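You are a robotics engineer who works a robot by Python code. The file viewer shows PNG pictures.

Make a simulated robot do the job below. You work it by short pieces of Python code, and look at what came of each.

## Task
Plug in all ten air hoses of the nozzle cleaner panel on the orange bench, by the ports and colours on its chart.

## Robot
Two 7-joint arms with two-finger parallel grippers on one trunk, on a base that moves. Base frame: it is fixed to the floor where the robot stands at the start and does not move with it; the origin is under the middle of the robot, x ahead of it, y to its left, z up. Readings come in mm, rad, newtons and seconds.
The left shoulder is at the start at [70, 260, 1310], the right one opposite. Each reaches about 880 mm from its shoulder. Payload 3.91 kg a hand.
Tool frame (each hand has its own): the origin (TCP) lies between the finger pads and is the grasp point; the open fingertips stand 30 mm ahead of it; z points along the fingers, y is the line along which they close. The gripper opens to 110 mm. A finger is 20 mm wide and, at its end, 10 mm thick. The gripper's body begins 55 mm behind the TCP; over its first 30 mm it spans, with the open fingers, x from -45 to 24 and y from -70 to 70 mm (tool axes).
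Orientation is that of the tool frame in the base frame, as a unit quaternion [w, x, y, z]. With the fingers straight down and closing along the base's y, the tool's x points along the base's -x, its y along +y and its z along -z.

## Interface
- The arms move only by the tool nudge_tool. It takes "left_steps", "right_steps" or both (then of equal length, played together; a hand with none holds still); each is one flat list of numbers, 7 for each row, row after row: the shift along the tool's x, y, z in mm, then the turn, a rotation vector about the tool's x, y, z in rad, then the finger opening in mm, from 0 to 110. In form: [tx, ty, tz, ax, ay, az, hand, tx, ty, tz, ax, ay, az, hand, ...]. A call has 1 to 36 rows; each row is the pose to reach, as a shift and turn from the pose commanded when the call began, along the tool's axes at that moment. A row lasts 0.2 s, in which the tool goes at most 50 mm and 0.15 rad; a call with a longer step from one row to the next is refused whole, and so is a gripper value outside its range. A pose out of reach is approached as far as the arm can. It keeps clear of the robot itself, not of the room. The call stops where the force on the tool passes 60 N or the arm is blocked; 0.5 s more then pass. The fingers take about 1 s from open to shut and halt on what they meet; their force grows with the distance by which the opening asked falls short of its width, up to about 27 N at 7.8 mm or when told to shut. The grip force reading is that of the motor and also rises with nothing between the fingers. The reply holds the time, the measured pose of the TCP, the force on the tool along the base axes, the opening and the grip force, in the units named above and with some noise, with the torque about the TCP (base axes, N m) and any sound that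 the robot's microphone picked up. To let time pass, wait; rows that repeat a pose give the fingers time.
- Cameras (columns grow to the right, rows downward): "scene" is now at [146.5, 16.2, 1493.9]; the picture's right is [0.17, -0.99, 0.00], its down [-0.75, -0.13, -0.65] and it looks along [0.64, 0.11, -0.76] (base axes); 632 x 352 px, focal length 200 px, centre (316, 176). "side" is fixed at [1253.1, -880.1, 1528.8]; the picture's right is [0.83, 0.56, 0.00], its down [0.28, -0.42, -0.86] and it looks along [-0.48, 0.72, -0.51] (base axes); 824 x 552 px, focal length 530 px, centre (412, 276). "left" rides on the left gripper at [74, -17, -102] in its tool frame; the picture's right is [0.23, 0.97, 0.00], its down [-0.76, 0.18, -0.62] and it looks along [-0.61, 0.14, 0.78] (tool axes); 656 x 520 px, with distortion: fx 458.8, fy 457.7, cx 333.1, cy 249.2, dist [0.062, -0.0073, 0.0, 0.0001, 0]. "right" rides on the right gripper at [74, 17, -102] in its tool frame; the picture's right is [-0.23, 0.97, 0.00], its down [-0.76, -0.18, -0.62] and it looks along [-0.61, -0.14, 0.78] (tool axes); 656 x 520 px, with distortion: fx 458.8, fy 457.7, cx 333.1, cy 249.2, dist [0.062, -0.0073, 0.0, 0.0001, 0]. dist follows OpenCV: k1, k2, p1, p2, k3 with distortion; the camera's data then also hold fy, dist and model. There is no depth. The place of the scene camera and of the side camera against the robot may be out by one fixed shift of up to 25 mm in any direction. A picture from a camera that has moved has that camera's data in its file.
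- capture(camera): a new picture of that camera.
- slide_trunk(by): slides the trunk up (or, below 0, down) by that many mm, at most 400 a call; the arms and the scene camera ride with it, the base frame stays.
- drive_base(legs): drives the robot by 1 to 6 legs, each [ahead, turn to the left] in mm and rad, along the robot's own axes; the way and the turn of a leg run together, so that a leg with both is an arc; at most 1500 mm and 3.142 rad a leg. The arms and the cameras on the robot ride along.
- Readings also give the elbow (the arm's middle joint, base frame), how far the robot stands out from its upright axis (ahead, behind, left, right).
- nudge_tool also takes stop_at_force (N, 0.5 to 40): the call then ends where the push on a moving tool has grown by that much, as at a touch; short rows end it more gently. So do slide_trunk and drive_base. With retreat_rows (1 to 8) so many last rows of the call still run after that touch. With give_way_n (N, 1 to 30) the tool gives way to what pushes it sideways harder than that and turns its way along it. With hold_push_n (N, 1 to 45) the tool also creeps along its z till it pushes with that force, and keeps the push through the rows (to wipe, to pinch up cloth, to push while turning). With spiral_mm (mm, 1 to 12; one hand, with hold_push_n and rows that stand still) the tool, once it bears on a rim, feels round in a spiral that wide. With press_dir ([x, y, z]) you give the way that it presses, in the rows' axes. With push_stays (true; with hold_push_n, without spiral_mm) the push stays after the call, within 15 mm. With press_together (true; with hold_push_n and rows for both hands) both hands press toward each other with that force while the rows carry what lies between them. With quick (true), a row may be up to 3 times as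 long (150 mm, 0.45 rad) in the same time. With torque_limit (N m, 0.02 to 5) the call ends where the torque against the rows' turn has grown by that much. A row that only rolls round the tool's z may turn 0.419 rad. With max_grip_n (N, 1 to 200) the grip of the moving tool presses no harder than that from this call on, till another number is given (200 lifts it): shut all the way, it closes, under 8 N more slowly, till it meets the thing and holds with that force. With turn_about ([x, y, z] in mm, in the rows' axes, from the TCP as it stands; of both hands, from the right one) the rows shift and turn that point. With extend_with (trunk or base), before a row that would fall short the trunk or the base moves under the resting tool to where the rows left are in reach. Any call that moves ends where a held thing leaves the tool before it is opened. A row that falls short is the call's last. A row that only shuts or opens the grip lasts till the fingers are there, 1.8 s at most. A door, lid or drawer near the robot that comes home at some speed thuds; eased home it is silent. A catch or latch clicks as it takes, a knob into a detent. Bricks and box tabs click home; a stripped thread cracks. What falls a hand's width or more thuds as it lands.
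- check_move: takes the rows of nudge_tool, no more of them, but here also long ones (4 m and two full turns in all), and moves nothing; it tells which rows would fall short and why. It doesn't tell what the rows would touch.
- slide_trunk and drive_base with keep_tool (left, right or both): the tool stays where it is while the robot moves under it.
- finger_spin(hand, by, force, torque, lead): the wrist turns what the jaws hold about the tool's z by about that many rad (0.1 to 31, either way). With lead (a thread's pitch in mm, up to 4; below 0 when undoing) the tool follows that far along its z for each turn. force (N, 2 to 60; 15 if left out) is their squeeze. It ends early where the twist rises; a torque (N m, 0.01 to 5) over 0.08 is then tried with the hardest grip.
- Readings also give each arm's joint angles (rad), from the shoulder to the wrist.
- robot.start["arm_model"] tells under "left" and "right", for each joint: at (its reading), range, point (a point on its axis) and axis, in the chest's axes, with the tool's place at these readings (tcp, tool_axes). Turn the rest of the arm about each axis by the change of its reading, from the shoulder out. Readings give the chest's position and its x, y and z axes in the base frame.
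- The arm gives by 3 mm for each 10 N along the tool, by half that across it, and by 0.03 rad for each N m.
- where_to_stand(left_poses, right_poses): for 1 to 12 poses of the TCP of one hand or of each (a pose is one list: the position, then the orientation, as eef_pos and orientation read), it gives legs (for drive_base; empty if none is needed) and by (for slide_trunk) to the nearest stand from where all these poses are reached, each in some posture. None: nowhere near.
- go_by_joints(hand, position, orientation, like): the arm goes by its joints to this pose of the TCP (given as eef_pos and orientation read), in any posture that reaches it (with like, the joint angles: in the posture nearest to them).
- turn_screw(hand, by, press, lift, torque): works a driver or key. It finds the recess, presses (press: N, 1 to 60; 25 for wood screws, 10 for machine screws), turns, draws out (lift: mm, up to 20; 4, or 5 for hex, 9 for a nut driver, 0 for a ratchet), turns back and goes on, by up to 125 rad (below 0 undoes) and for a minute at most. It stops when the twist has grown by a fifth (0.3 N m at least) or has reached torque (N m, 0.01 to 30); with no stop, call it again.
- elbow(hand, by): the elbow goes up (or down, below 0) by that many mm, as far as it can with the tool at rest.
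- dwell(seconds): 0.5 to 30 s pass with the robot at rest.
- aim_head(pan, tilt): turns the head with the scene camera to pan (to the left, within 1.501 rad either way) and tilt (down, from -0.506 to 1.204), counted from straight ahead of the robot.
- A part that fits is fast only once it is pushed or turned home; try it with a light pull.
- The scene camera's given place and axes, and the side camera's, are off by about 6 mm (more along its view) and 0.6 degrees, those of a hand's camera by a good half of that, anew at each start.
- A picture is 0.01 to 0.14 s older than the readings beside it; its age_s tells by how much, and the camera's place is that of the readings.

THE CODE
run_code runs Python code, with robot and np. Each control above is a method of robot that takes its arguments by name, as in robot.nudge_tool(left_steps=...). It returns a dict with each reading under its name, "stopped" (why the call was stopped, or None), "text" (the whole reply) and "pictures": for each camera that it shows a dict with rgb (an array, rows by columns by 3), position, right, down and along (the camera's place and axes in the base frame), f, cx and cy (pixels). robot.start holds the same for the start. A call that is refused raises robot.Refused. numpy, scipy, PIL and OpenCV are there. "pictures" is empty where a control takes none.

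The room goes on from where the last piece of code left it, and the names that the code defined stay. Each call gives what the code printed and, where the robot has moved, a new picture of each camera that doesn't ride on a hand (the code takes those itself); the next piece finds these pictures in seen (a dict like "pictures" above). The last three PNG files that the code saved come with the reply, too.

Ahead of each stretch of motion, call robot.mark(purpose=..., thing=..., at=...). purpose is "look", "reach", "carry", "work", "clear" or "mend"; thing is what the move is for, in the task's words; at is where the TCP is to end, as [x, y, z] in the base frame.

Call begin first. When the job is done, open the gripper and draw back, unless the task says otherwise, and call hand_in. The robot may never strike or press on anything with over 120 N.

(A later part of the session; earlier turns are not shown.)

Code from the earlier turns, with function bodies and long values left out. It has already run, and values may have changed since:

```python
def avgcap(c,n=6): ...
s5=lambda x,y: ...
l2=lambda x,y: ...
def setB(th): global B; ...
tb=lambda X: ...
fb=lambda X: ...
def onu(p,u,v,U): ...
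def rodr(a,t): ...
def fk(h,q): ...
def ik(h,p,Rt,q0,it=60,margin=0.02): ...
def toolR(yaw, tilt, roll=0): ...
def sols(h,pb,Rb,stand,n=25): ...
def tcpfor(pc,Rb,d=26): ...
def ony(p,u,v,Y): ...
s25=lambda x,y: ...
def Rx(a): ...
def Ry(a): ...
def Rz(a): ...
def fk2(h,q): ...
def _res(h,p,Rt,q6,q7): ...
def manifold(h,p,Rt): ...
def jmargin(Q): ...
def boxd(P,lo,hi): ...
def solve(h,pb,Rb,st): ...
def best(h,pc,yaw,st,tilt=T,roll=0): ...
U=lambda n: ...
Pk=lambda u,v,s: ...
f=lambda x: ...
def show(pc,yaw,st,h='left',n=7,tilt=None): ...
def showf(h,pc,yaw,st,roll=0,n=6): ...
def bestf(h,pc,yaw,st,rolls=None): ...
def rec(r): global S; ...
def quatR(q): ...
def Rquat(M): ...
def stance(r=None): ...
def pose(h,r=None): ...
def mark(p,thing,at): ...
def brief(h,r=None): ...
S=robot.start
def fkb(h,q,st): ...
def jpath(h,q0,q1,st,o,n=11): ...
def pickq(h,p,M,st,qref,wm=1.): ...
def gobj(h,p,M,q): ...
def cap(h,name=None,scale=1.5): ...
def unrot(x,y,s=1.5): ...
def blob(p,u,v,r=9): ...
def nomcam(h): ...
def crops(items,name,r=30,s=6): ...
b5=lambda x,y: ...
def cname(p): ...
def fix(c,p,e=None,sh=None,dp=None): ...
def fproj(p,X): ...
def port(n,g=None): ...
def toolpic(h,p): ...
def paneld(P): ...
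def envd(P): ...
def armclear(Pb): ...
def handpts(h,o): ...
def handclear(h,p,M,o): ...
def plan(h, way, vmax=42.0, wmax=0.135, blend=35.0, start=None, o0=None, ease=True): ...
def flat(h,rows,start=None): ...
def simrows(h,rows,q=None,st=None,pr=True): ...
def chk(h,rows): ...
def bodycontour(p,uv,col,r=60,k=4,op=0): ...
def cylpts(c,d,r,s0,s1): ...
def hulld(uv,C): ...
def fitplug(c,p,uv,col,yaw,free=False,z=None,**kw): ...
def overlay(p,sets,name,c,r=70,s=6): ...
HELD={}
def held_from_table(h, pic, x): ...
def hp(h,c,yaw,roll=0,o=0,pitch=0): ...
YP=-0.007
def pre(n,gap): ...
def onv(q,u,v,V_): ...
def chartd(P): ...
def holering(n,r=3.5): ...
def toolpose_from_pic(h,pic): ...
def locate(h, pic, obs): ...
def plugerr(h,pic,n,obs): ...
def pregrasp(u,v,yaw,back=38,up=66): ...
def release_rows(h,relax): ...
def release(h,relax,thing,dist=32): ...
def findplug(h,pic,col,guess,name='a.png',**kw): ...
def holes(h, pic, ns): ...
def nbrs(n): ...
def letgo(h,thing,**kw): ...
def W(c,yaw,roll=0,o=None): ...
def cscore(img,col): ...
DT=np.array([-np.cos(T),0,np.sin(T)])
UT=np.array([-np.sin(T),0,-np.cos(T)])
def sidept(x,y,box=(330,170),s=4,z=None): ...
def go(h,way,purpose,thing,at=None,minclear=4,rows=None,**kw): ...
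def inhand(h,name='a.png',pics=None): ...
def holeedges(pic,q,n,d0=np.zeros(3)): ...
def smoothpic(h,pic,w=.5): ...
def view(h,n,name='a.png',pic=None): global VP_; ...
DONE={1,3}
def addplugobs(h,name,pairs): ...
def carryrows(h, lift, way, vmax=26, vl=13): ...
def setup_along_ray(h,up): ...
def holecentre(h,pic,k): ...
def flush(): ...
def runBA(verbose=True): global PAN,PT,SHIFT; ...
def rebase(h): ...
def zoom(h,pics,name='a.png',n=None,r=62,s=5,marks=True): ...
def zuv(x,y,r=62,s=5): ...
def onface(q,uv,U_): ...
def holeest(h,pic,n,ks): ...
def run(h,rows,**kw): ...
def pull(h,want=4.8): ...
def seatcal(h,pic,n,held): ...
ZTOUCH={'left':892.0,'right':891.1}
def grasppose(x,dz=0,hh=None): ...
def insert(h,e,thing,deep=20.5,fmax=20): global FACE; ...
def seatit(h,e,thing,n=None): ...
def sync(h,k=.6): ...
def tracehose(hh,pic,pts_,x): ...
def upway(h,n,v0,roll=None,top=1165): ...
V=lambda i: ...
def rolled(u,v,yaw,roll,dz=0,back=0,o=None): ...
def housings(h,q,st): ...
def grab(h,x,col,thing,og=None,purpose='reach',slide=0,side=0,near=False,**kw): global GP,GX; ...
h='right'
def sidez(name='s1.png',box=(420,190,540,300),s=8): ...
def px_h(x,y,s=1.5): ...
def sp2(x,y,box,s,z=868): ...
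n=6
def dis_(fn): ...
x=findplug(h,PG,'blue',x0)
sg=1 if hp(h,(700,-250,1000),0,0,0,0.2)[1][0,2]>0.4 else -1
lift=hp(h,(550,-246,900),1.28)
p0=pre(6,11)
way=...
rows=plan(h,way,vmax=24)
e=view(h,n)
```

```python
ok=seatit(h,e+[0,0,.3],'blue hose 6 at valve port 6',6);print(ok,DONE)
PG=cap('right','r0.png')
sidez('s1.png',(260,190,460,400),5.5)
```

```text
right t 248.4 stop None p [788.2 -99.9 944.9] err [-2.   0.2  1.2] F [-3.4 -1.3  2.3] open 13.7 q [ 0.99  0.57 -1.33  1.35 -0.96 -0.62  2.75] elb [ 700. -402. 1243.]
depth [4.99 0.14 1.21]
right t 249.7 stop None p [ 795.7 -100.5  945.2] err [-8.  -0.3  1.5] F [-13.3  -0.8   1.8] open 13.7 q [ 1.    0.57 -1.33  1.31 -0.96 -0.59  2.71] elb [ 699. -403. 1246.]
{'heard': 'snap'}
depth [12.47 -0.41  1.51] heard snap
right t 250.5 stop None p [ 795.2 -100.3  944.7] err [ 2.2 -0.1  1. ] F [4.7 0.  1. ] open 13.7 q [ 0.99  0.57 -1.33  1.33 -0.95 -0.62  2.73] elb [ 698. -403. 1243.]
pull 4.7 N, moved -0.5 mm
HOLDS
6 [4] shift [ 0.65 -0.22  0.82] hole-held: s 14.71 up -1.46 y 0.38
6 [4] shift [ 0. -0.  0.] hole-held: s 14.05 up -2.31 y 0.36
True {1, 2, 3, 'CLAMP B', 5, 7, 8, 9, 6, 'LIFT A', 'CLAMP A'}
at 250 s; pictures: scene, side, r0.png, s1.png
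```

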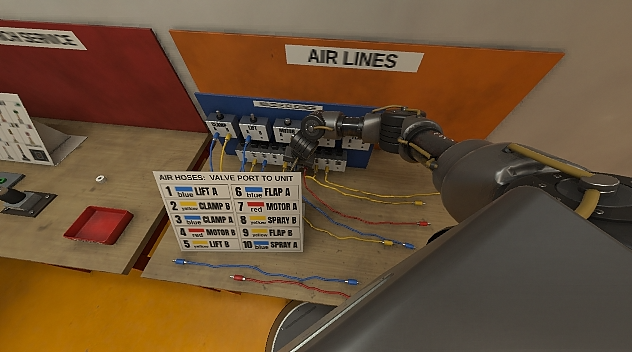

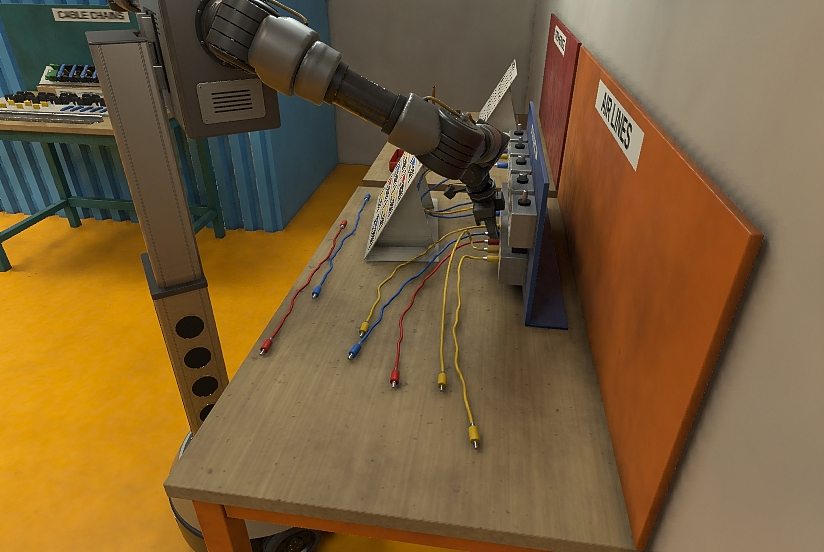

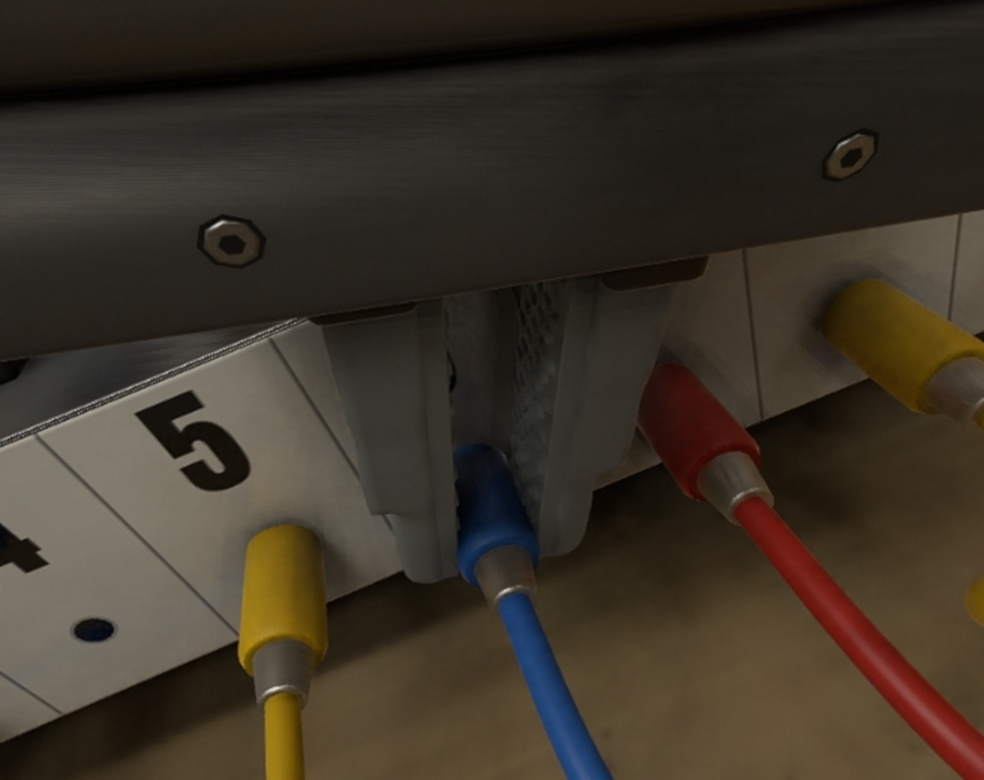

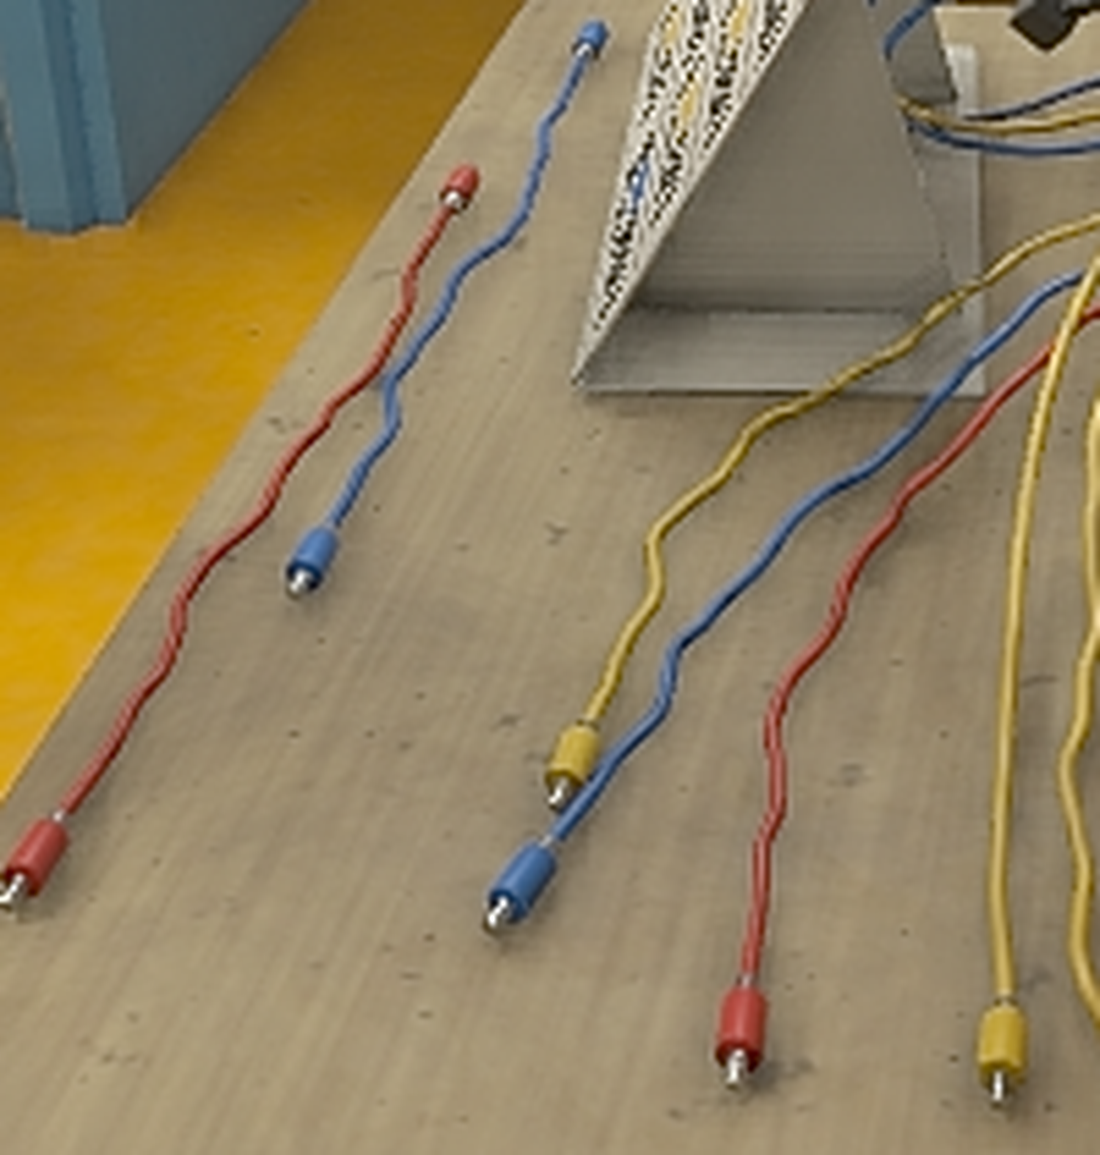

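```python
letgo(h,'blue hose 6 at valve port 6'); sync(h)
a_=sidept(461,182,(260,190),5.5);b_=sidept(425,245,(260,190),5.5);print(a_,b_,np.arctan2(*(a_-b_)[[1,0]]))
x0=np.array([374,19,1.55])
wayA=[W((770,-120,1000),0.4,0.25),W((752,-180,1010),0.8,0.22),W((695,-255,1003),1.05,0.1),W((560,-275,960),1.4,0.05),W((420,-215,930),1.55,0.0),pregrasp(*x0,back=30,up=52)]
rowsA=plan(h,wayA)
o=simrows(h,rowsA);chk(h,rowsA)
for i,oo in enumerate(o):
    if i%3==0 or i==len(o)-1: print(i,np.round(oo[0],2),oo[1],np.round(oo[2:]))
qA=o[-1][0]
pg,Mg=grasppose(x0)
rr=plan(h,[(pg,Mg,29)],start=wayA[-1][:2]);o2=simrows(h,rr,q=qA);qG=o2[-1][0]
def tryway(way,start,q,v=24,k=3):
    rows=plan(h,way,vmax=v,start=start,o0=0)
    o=simrows(h,rows,q=q)
    for i,oo in enumerate(o):
        if i%k==0 or i==len(o)-1 or not oo[1]: print(i,np.round(rows[i][0]),np.round(oo[0],2),oo[1],np.round(oo[2:]))
    return o
p0=pre(4,11)
wayC=[hp(h,(378,18,900),1.55),hp(h,(420,0,1050),1.5,0.1,0,0.15),hp(h,(490,-50,1165),1.4,0.25,0,0.2),hp(h,(580,-140,1195),1.25,0.35,0,0.2),hp(h,(680,-200,1170),1.1,0.35,0,0.2),hp(h,(745,-170,1080),0.95,0.27,0,0.15),hp(h,(756,-60,1005),0.8,0.27,0,0.05),hp(h,(762,p0[1]-6,975),0.55,0.27),hp(h,(771,p0[1]+2,945),0.2,0.27),hp(h,p0,YP,0.27)]
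o3=tryway(wayC,(pg,Mg),qG)
```

```text
right t 252.2 stop None p [ 786.6 -108.8  975.3] err [-0.2 -0.5  2. ] F [0.1 0.9 0.3] open 26.6 q [ 1.01  0.61 -1.29  1.45 -1.07 -0.64  2.82] elb [ 704. -413. 1252.]
[373.08  23.42 867.6 ] [374.13 -52.32 867.6 ] 1.5846583909725356
sim rows 22 ok True minmargin 0.02 clear arm/chart/panel/table [51. 23. 11. 51.] qend [ 1.01 -0.05 -1.77  1.74 -1.28 -0.79  2.36] elb [ 584. -204. 1216.]
every row is in reach
0 [ 1.02  0.63 -1.29  1.48 -1.08 -0.62  2.78] True [59. 47. 11. 86.]
3 [ 1.08  0.75 -1.3   1.66 -1.14 -0.46  2.52] True [ 75.  29.  21. 128.]
6 [ 1.07  0.92 -1.32  1.82 -1.13 -0.33  2.16] True [ 82.  77.  32. 137.]
9 [ 0.97  1.05 -1.4   2.17 -1.12 -0.5   2.  ] True [140.  88. 118. 121.]
12 [ 0.84  0.9  -1.52  2.35 -1.15 -0.79  1.99] True [148.  85. 232.  88.]
15 [ 0.95  0.38 -1.89  2.35 -1.45 -1.04  2.63] True [116.  64. 336.  65.]
18 [ 1.    0.11 -1.84  2.05 -1.37 -0.89  2.56] True [ 68.  70. 370.  56.]
21 [ 1.01 -0.05 -1.77  1.74 -1.28 -0.79  2.36] True [ 51.  75. 390.  51.]
sim rows 3 ok True minmargin 0.25 clear arm/chart/panel/table [ 45.  52. 388.  -1.] qend [ 0.94 -0.08 -1.81  1.5  -1.04 -0.77  2.07] elb [ 565. -206. 1196.]
sim rows 42 ok True minmargin 0.04 clear arm/chart/panel/table [46. 27. 21. 11.] qend [ 1.02  0.33 -1.28  1.08 -0.96 -0.66  2.67] elb [ 673. -316. 1235.]
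0 [375.  12. 902.] [ 0.96 -0.08 -1.79  1.53 -1.08 -0.77  2.11] True [ 46.  67. 387.  11.]
3 [391.   5. 971.] [ 1.05 -0.02 -1.69  1.76 -1.27 -0.76  2.33] True [ 60.  85. 374.  79.]
6 [ 411.   -5. 1039.] [ 1.15  0.06 -1.6   1.98 -1.38 -0.7   2.52] True [ 87. 104. 355. 147.]
9 [ 440.  -23. 1102.] [ 1.26  0.17 -1.5   2.17 -1.43 -0.59  2.66] True [111. 112. 329. 209.]
12 [ 475.  -49. 1158.] [ 1.35  0.32 -1.38  2.31 -1.42 -0.44  2.73] True [142. 111. 304. 265.]
15 [ 519.  -88. 1195.] [ 1.39  0.54 -1.28  2.41 -1.37 -0.29  2.73] True [163.  93. 272. 302.]
18 [ 568. -137. 1211.] [ 1.37  0.79 -1.2   2.44 -1.3  -0.16  2.63] True [167.  74. 233. 318.]
21 [ 625. -178. 1205.] [ 1.31  1.   -1.16  2.37 -1.24 -0.1   2.45] True [204.  51. 182. 313.]
24 [ 684. -208. 1183.] [ 1.23  1.12 -1.15  2.23 -1.17 -0.09  2.27] True [192.  65. 125. 290.]
27 [ 726. -190. 1128.] [ 1.15  1.04 -1.21  2.03 -1.13 -0.21  2.17] True [138.  85.  64. 235.]
30 [ 747. -147. 1079.] [ 1.12  0.88 -1.26  1.82 -1.1  -0.29  2.14] True [100.  59.  31. 186.]
33 [ 753.  -87. 1040.] [ 1.12  0.68 -1.3   1.58 -1.09 -0.33  2.15] True [ 74.  29.  21. 147.]
36 [ 759.  -28. 1002.] [ 1.11  0.48 -1.32  1.3  -1.06 -0.41  2.28] True [ 60.  36.  23. 108.]
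39 [767. -11. 964.] [ 1.05  0.37 -1.29  1.16 -1.   -0.59  2.57] True [57. 53. 24. 71.]
41 [773. -11. 944.] [ 1.02  0.33 -1.28  1.08 -0.96 -0.66  2.67] True [51. 58. 24. 51.]
at 252 s; pictures: scene, side
```

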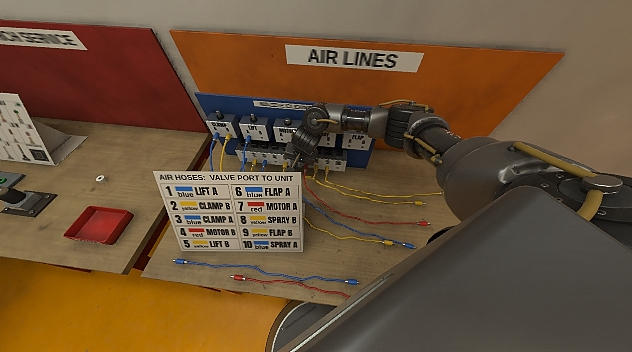

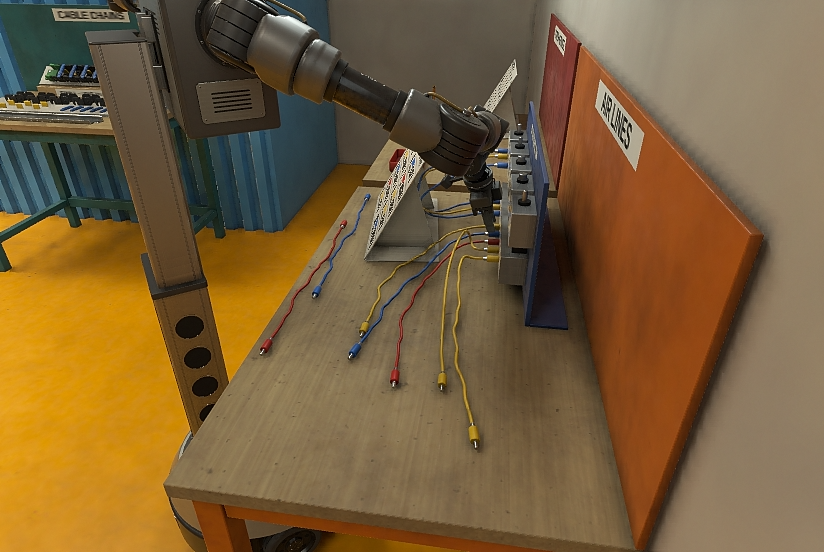

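```python
r=go(h,wayA,'reach','red hose 4',rows=rowsA)
sync(h)
PG=cap(h,'r0.png')
x=findplug(h,PG,'red',x0);print(x)
```

```text
sim rows 22 ok True minmargin 0.02 clear arm/chart/panel/table [51. 23. 11. 51.] qend [ 1.01 -0.05 -1.77  1.74 -1.28 -0.79  2.36] elb [ 584. -204. 1216.]
right t 257.1 stop None p [372.9 -18.6 941.1] err [-0.3 -0.6 -1.4] F [ 0.  -0.7  0.2] open 28.7 q [ 1.13 -0.09 -1.92  1.75 -1.16 -0.71  2.44] elb [ 591. -180. 1248.]
plug [374.19  18.49   1.56] rms 0.26
[374.19  18.49   1.56]
at 257 s; pictures: scene, side, r0.png, a.png
```

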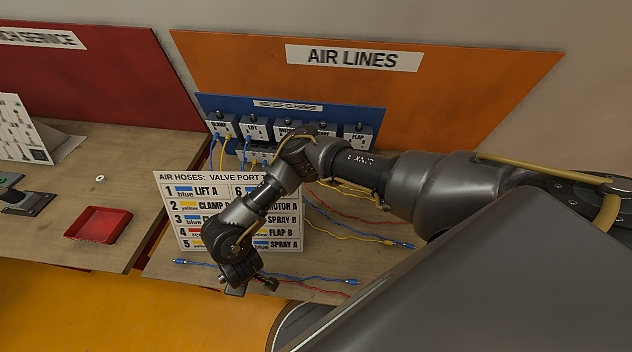

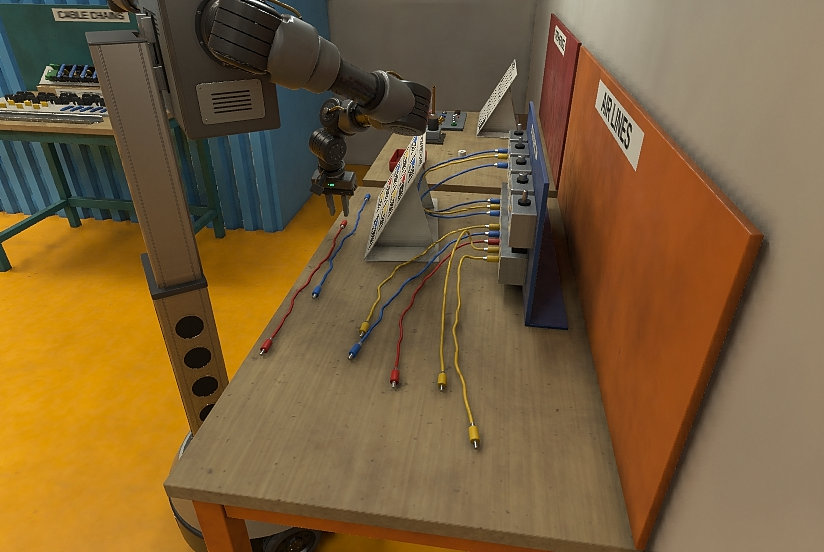

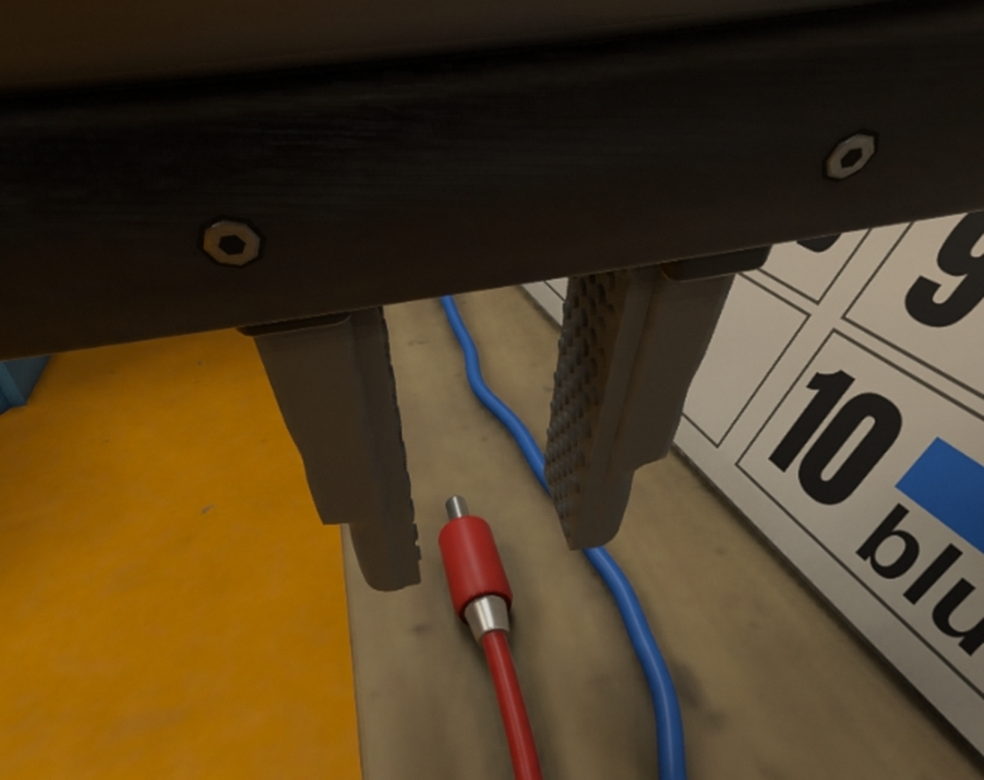

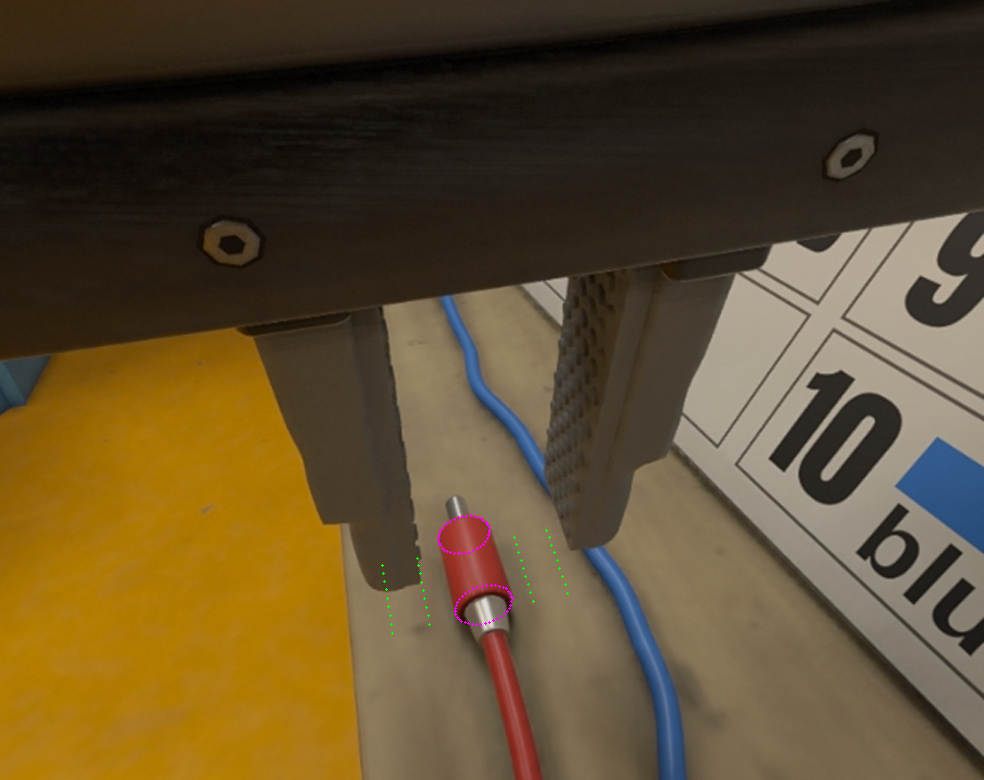

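```python
r=grab(h,x,'red','red hose 4',og=27)
print(HELD)
inhand(h)
n=4;p0=pre(4,11)
lift=hp(h,(377,18,900),1.56)
wayC=[hp(h,(420,0,1050),1.5,0.1,0,0.15),hp(h,(490,-50,1160),1.4,0.27,0,0.2),hp(h,(580,-140,1185),1.25,0.37,0,0.2),hp(h,(680,-205,1160),1.1,0.35,0,0.2),hp(h,(745,-175,1080),0.95,0.27,0,0.15),hp(h,(756,-60,1005),0.8,0.27,0,0.05),hp(h,(762,p0[1]-6,975),0.55,0.27),hp(h,(771,p0[1]+2,945),0.2,0.27),hp(h,p0+[-1,0,0],YP,0.27)]
rows=carryrows(h,lift,wayC,vmax=27)
o=simrows(h,rows);print(len(rows));chk(h,rows[:36])
for i,oo in enumerate(o):
    if i%3==0 or i==len(o)-1: print(i,np.round(rows[i][0]),np.round(oo[0],2),oo[1],np.round(oo[2:]))
```

```text
sim rows 5 ok True minmargin 0.28 clear arm/chart/panel/table [ 56.  53. 388.  -1.] qend [ 1.05 -0.12 -1.97  1.52 -0.96 -0.68  2.19] elb [ 570. -183. 1224.]
right t 258.4 stop None p [372.9  12.2 891.3] err [-1.2  0.7  0.8] F [0.4 0.8 3.6] open 26.9 q [ 1.05 -0.12 -1.95  1.52 -0.97 -0.68  2.18] elb [ 568. -185. 1222.]
right t 259.2 stop None p [374.2  12.4 891.6] err [0.1 0.9 1.1] F [ 0.5 -0.6  4.2] open 13.6 q [ 1.04 -0.12 -1.96  1.52 -0.97 -0.68  2.18] elb [ 570. -184. 1224.]
Fz 3.6 z 891.3 891.6 plug [374.19  16.91   1.55] rms 0.83 in tool [ 2.23  0.56 24.56] s 4.63 up -24.23
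{'right': array([ 2.23, -0.4 , 24.56]), 'left': array([-1.62,  0.  , 26.99])}
sim rows 40 ok True minmargin 0.10 clear arm/chart/panel/table [55. 28. 19.  9.] qend [ 1.11  0.34 -1.48  1.1  -0.93 -0.55  2.81] elb [ 683. -309. 1257.]
40
every row is in reach
0 [375.  12. 900.] [ 1.06 -0.11 -1.94  1.55 -1.   -0.68  2.21] True [ 57.  67. 387.   9.]
3 [381.  11. 936.] [ 1.12 -0.09 -1.89  1.65 -1.09 -0.68  2.31] True [ 67.  75. 382.  44.]
6 [398.   3. 997.] [ 1.21 -0.01 -1.81  1.86 -1.18 -0.67  2.46] True [ 78.  92. 369. 105.]
9 [ 424.  -10. 1074.] [ 1.34  0.1  -1.7   2.09 -1.25 -0.61  2.63] True [ 98. 111. 343. 181.]
12 [ 465.  -39. 1138.] [ 1.44  0.3  -1.58  2.27 -1.23 -0.47  2.7 ] True [134. 107. 308. 246.]
15 [ 512.  -78. 1187.] [ 1.51  0.54 -1.48  2.37 -1.18 -0.31  2.69] True [158.  93. 275. 294.]
18 [ 567. -134. 1202.] [ 1.5   0.82 -1.43  2.41 -1.12 -0.18  2.59] True [160.  70. 228. 309.]
21 [ 632. -183. 1194.] [ 1.45  1.05 -1.41  2.34 -1.07 -0.1   2.4 ] True [208.  44. 170. 302.]
24 [ 697. -209. 1163.] [ 1.38  1.14 -1.43  2.18 -1.02 -0.1   2.23] True [172.  67. 104. 270.]
27 [ 742. -181. 1103.] [ 1.3   1.01 -1.48  1.95 -0.98 -0.21  2.16] True [115.  74.  43. 210.]
30 [ 752. -116. 1058.] [ 1.26  0.8  -1.52  1.72 -0.97 -0.25  2.21] True [ 86.  49.  22. 165.]
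33 [ 758.  -47. 1015.] [ 1.23  0.56 -1.53  1.42 -0.96 -0.28  2.3 ] True [ 61.  33.  20. 122.]
36 [766. -12. 978.] [ 1.17  0.41 -1.51  1.22 -0.95 -0.42  2.59] True [61. 47. 21. 84.]
39 [773. -11. 944.] [ 1.11  0.34 -1.48  1.1  -0.93 -0.55  2.81] True [55. 59. 23. 51.]
at 259 s; pictures: scene, side, a.png
```

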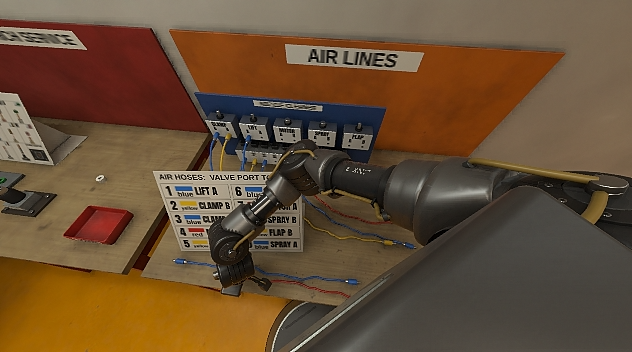

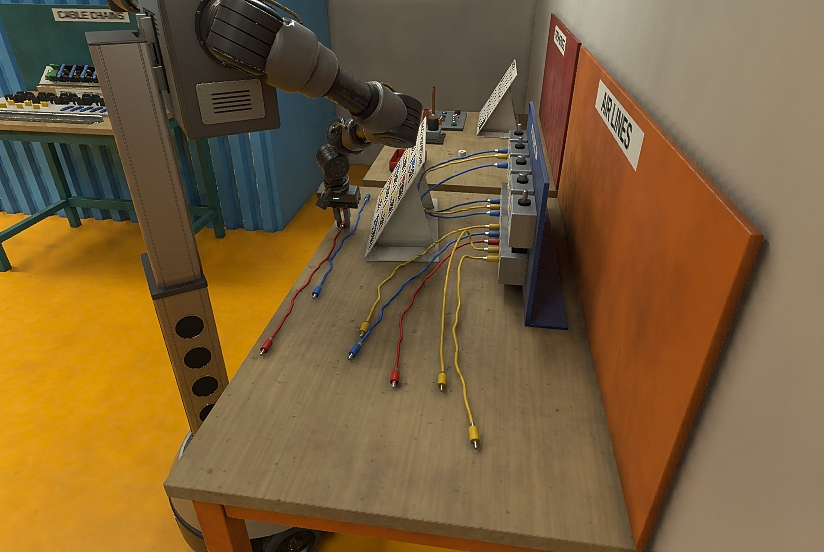

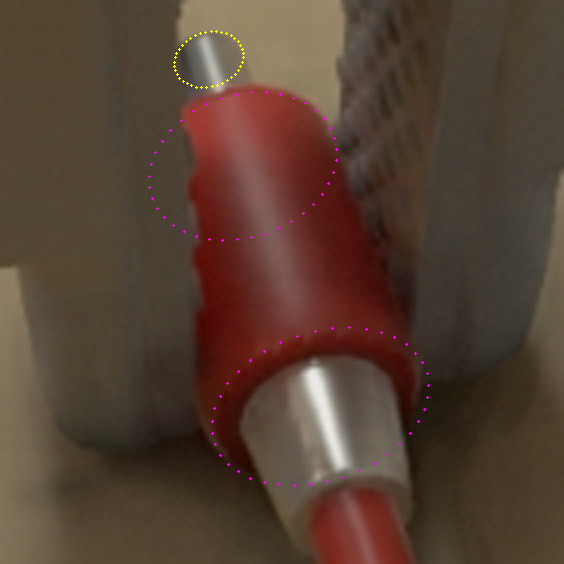

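```python
ct=5.9*DT+(-24.5)*UT;ct[1]=-0.4;HELD[h]=ct;print(ct)
lift=hp(h,(377,18,900),1.56)
wayC=[hp(h,(420,0,1050),1.5,0.1,0,0.15),hp(h,(490,-50,1160),1.4,0.27,0,0.2),hp(h,(580,-140,1185),1.25,0.37,0,0.2),hp(h,(680,-205,1160),1.1,0.35,0,0.2),hp(h,(740,-180,1090),0.97,0.27,0,0.15)]
rows=carryrows(h,lift,wayC,vmax=26)
r=go(h,wayC,'carry','red hose 4 to valve port 4',rows=rows,at=p0)
sync(h)
inhand(h)
sidez('s1.png',(180,100,540,450),3.2)
```

```text
[ 1.08 -0.4  25.18]
sim rows 29 ok True minmargin 0.10 clear arm/chart/panel/table [57. 44. 47.  9.] qend [ 1.32  1.04 -1.48  1.99 -0.99 -0.19  2.16] elb [ 722. -552. 1367.]
right t 265.5 stop None p [ 738.  -192.1 1112.7] err [-1.5 -1.   0.1] F [ 0.  -0.1 -0.5] open 13.6 q [ 1.32  1.04 -1.49  1.99 -0.99 -0.2   2.17] elb [ 723. -551. 1366.]
at 266 s; pictures: scene, side, a.png, s1.png
```

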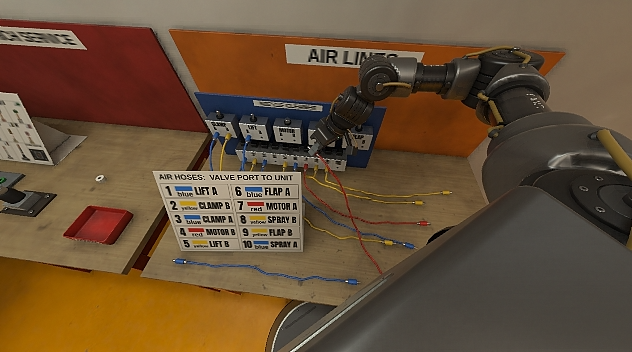

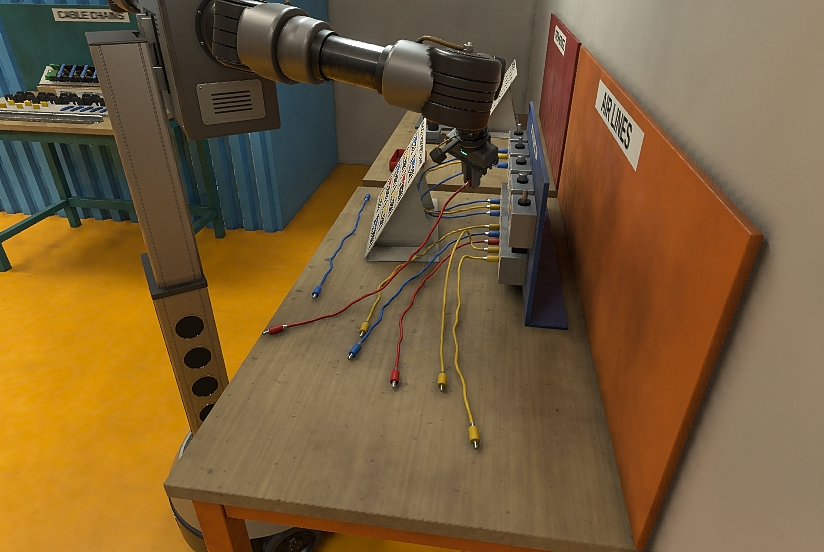

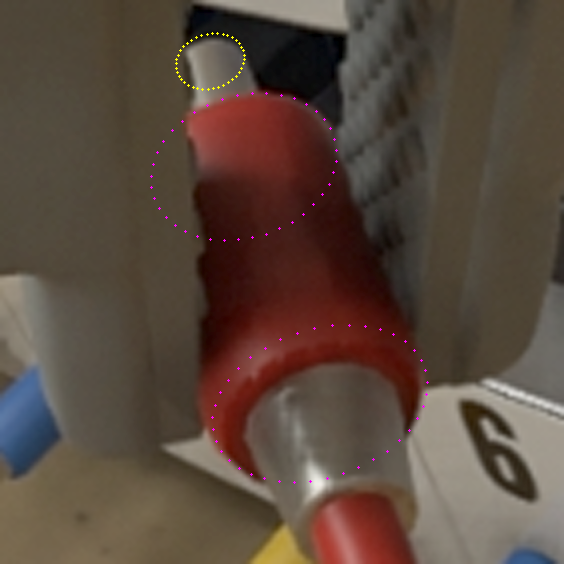

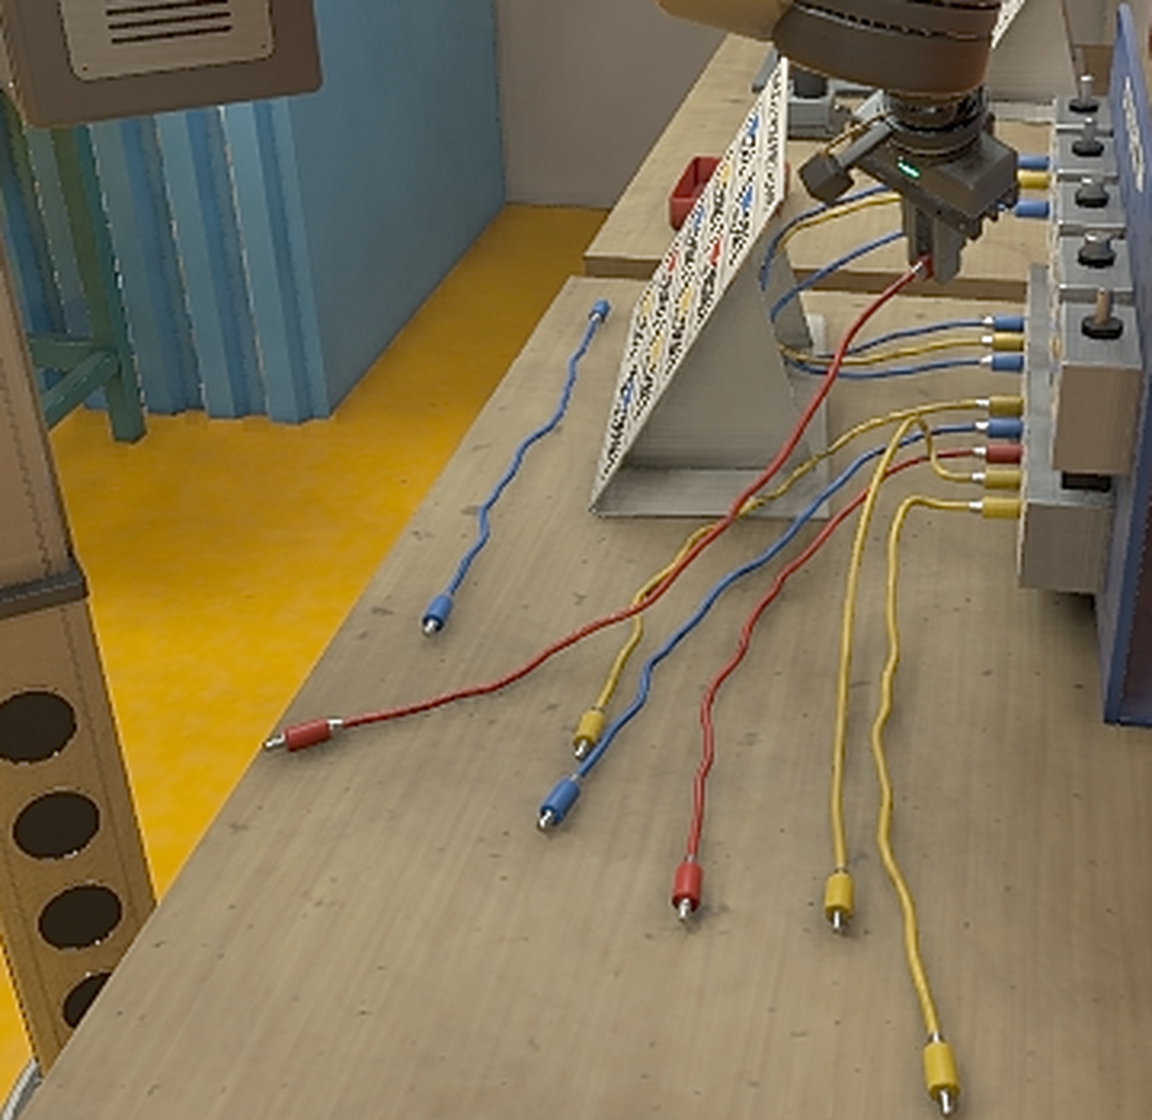

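```python
way=[hp(h,(752,-110,1035),0.88,0.27,0,0.1),hp(h,(757,-45,1000),0.75,0.27,0,0.04),hp(h,(763,p0[1]-5,972),0.5,0.27),hp(h,(771,p0[1]+2,945),0.2,0.27),hp(h,p0+[-1,0,0],YP,0.27)]
rows=plan(h,way,vmax=24)
r=go(h,way,'carry','red hose 4 to valve port 4',rows=rows)
sync(h)
e=view(h,n);print(e)
sidez('s1.png',(180,130,540,480),3.2)
```

```text
sim rows 14 ok True minmargin 0.18 clear arm/chart/panel/table [54. 26. 21. 52.] qend [ 1.11  0.34 -1.49  1.11 -0.93 -0.55  2.82] elb [ 684. -309. 1258.]
right t 268.8 stop None p [774.4  -9.3 945.2] err [2.4 1.6 0.6] F [-0.3 -0.1 -0.6] open 13.6 q [ 1.07  0.33 -1.4   1.08 -0.95 -0.59  2.75] elb [ 679. -312. 1250.]
reading-cmd [ 1.39  0.9  -0.85]
edges {4: 26}
shift [ 0.03 -0.24  0.08  0.08] tip->hole [ 9.56 -1.89  0.15] axis [1.0, -0.008, -0.002]
[ 9.56 -1.89  0.15]
at 269 s; pictures: scene, side, a.png, s1.png
```

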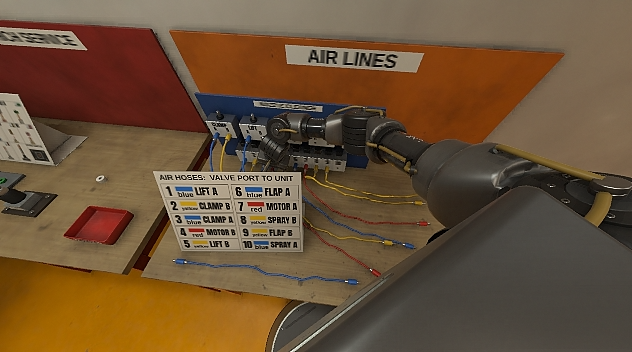

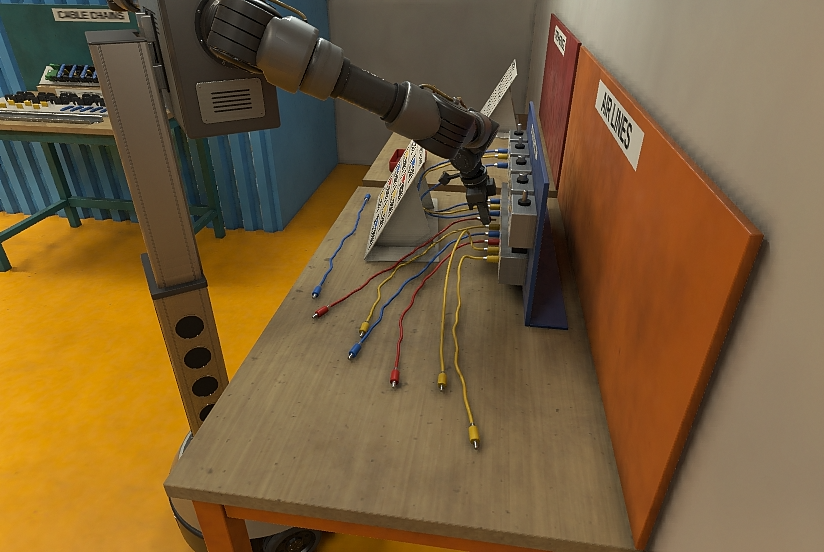

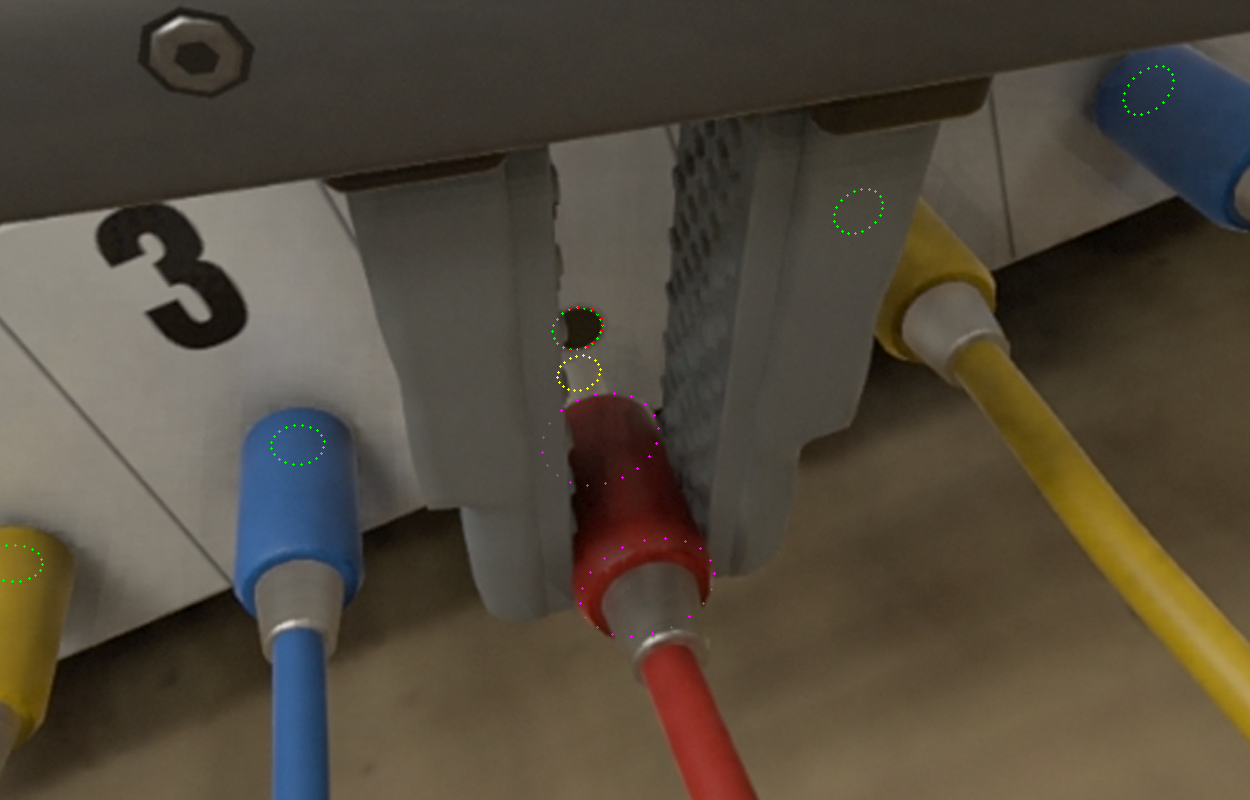

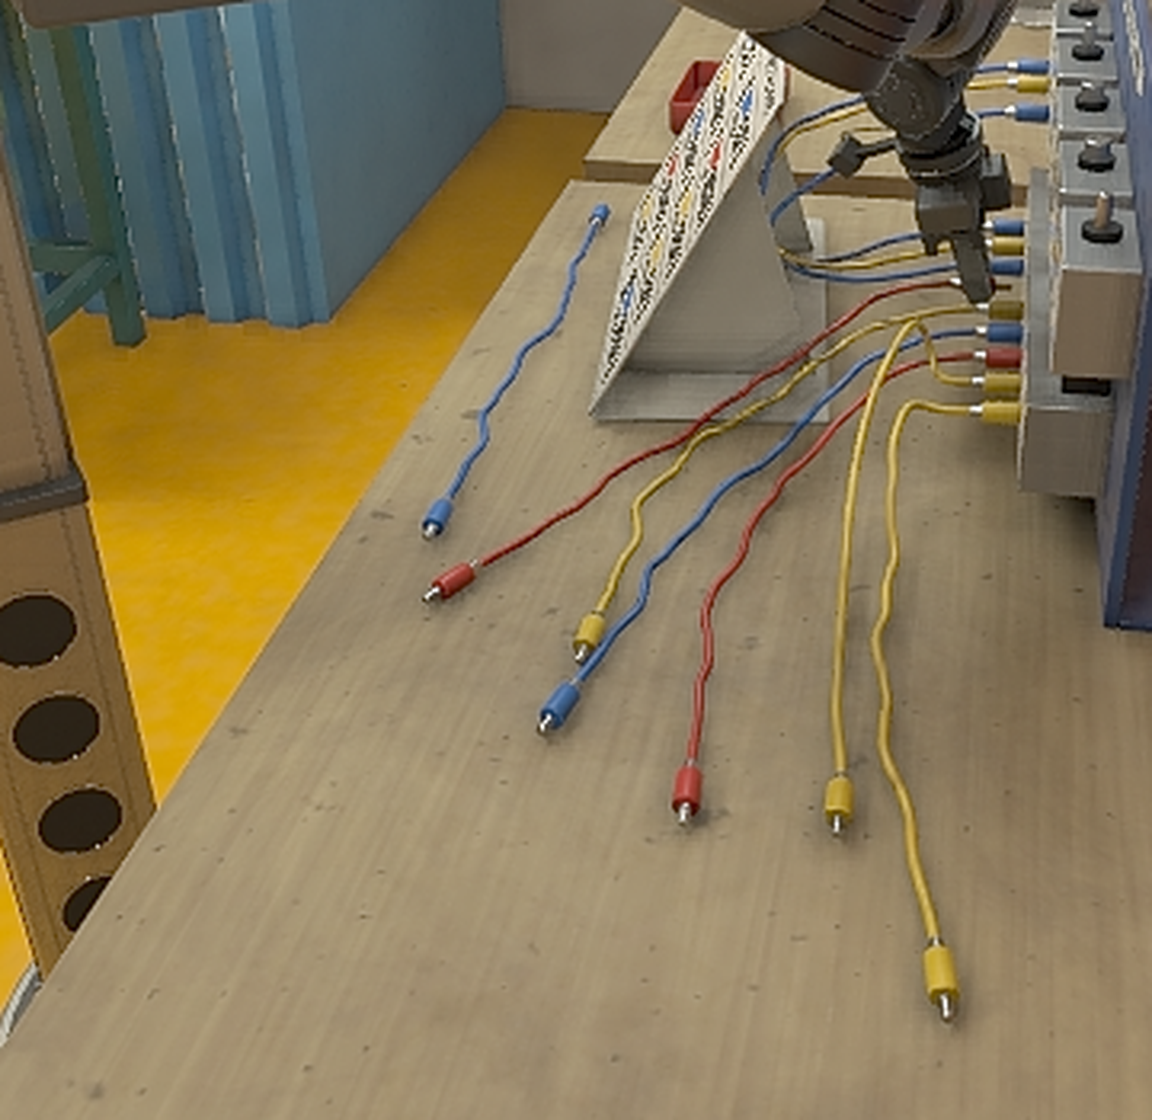

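```python
ok=seatit(h,e+[0,-0.2,0.1],'red hose 4 at valve port 4',4);print(ok,DONE)
PG=cap('right','r0.png')
sidez('s1.png',(280,220,520,470),4.5)
```

```text
right t 270.6 stop None p [787.7 -10.9 945.5] err [-2.7  1.   0.2] F [-3.4 -1.5 -0.4] open 13.6 q [ 1.07  0.33 -1.36  1.03 -0.95 -0.58  2.69] elb [ 681. -312. 1246.]
depth [4.34 0.93 0.18]
right t 272.0 stop None p [797.8 -12.7 946.2] err [-6.1 -0.7  0.9] F [-11.2  -2.6   0.3] open 13.6 q [ 1.08  0.32 -1.35  0.98 -0.94 -0.54  2.65] elb [ 678. -306. 1251.]
{'heard': 'snap'}
depth [14.44 -0.86  0.88] heard snap
right t 272.7 stop None p [797.4 -12.5 945.9] err [ 3.  -0.6  0.6] F [ 3.9 -0.7 -0.8] open 13.6 q [ 1.07  0.33 -1.35  1.   -0.94 -0.57  2.66] elb [ 680. -311. 1247.]
pull 3.9 N, moved -0.4 mm
HOLDS
4 [] shift [0. 0. 0.] hole-held: s 12.25 up -0.93 y 0.02
4 [] shift [0. 0. 0.] hole-held: s 12.25 up -0.93 y 0.02
True {1, 2, 3, 4, 'CLAMP B', 5, 7, 8, 9, 6, 'LIFT A', 'CLAMP A'}
at 273 s; pictures: scene, side, r0.png, s1.png
```

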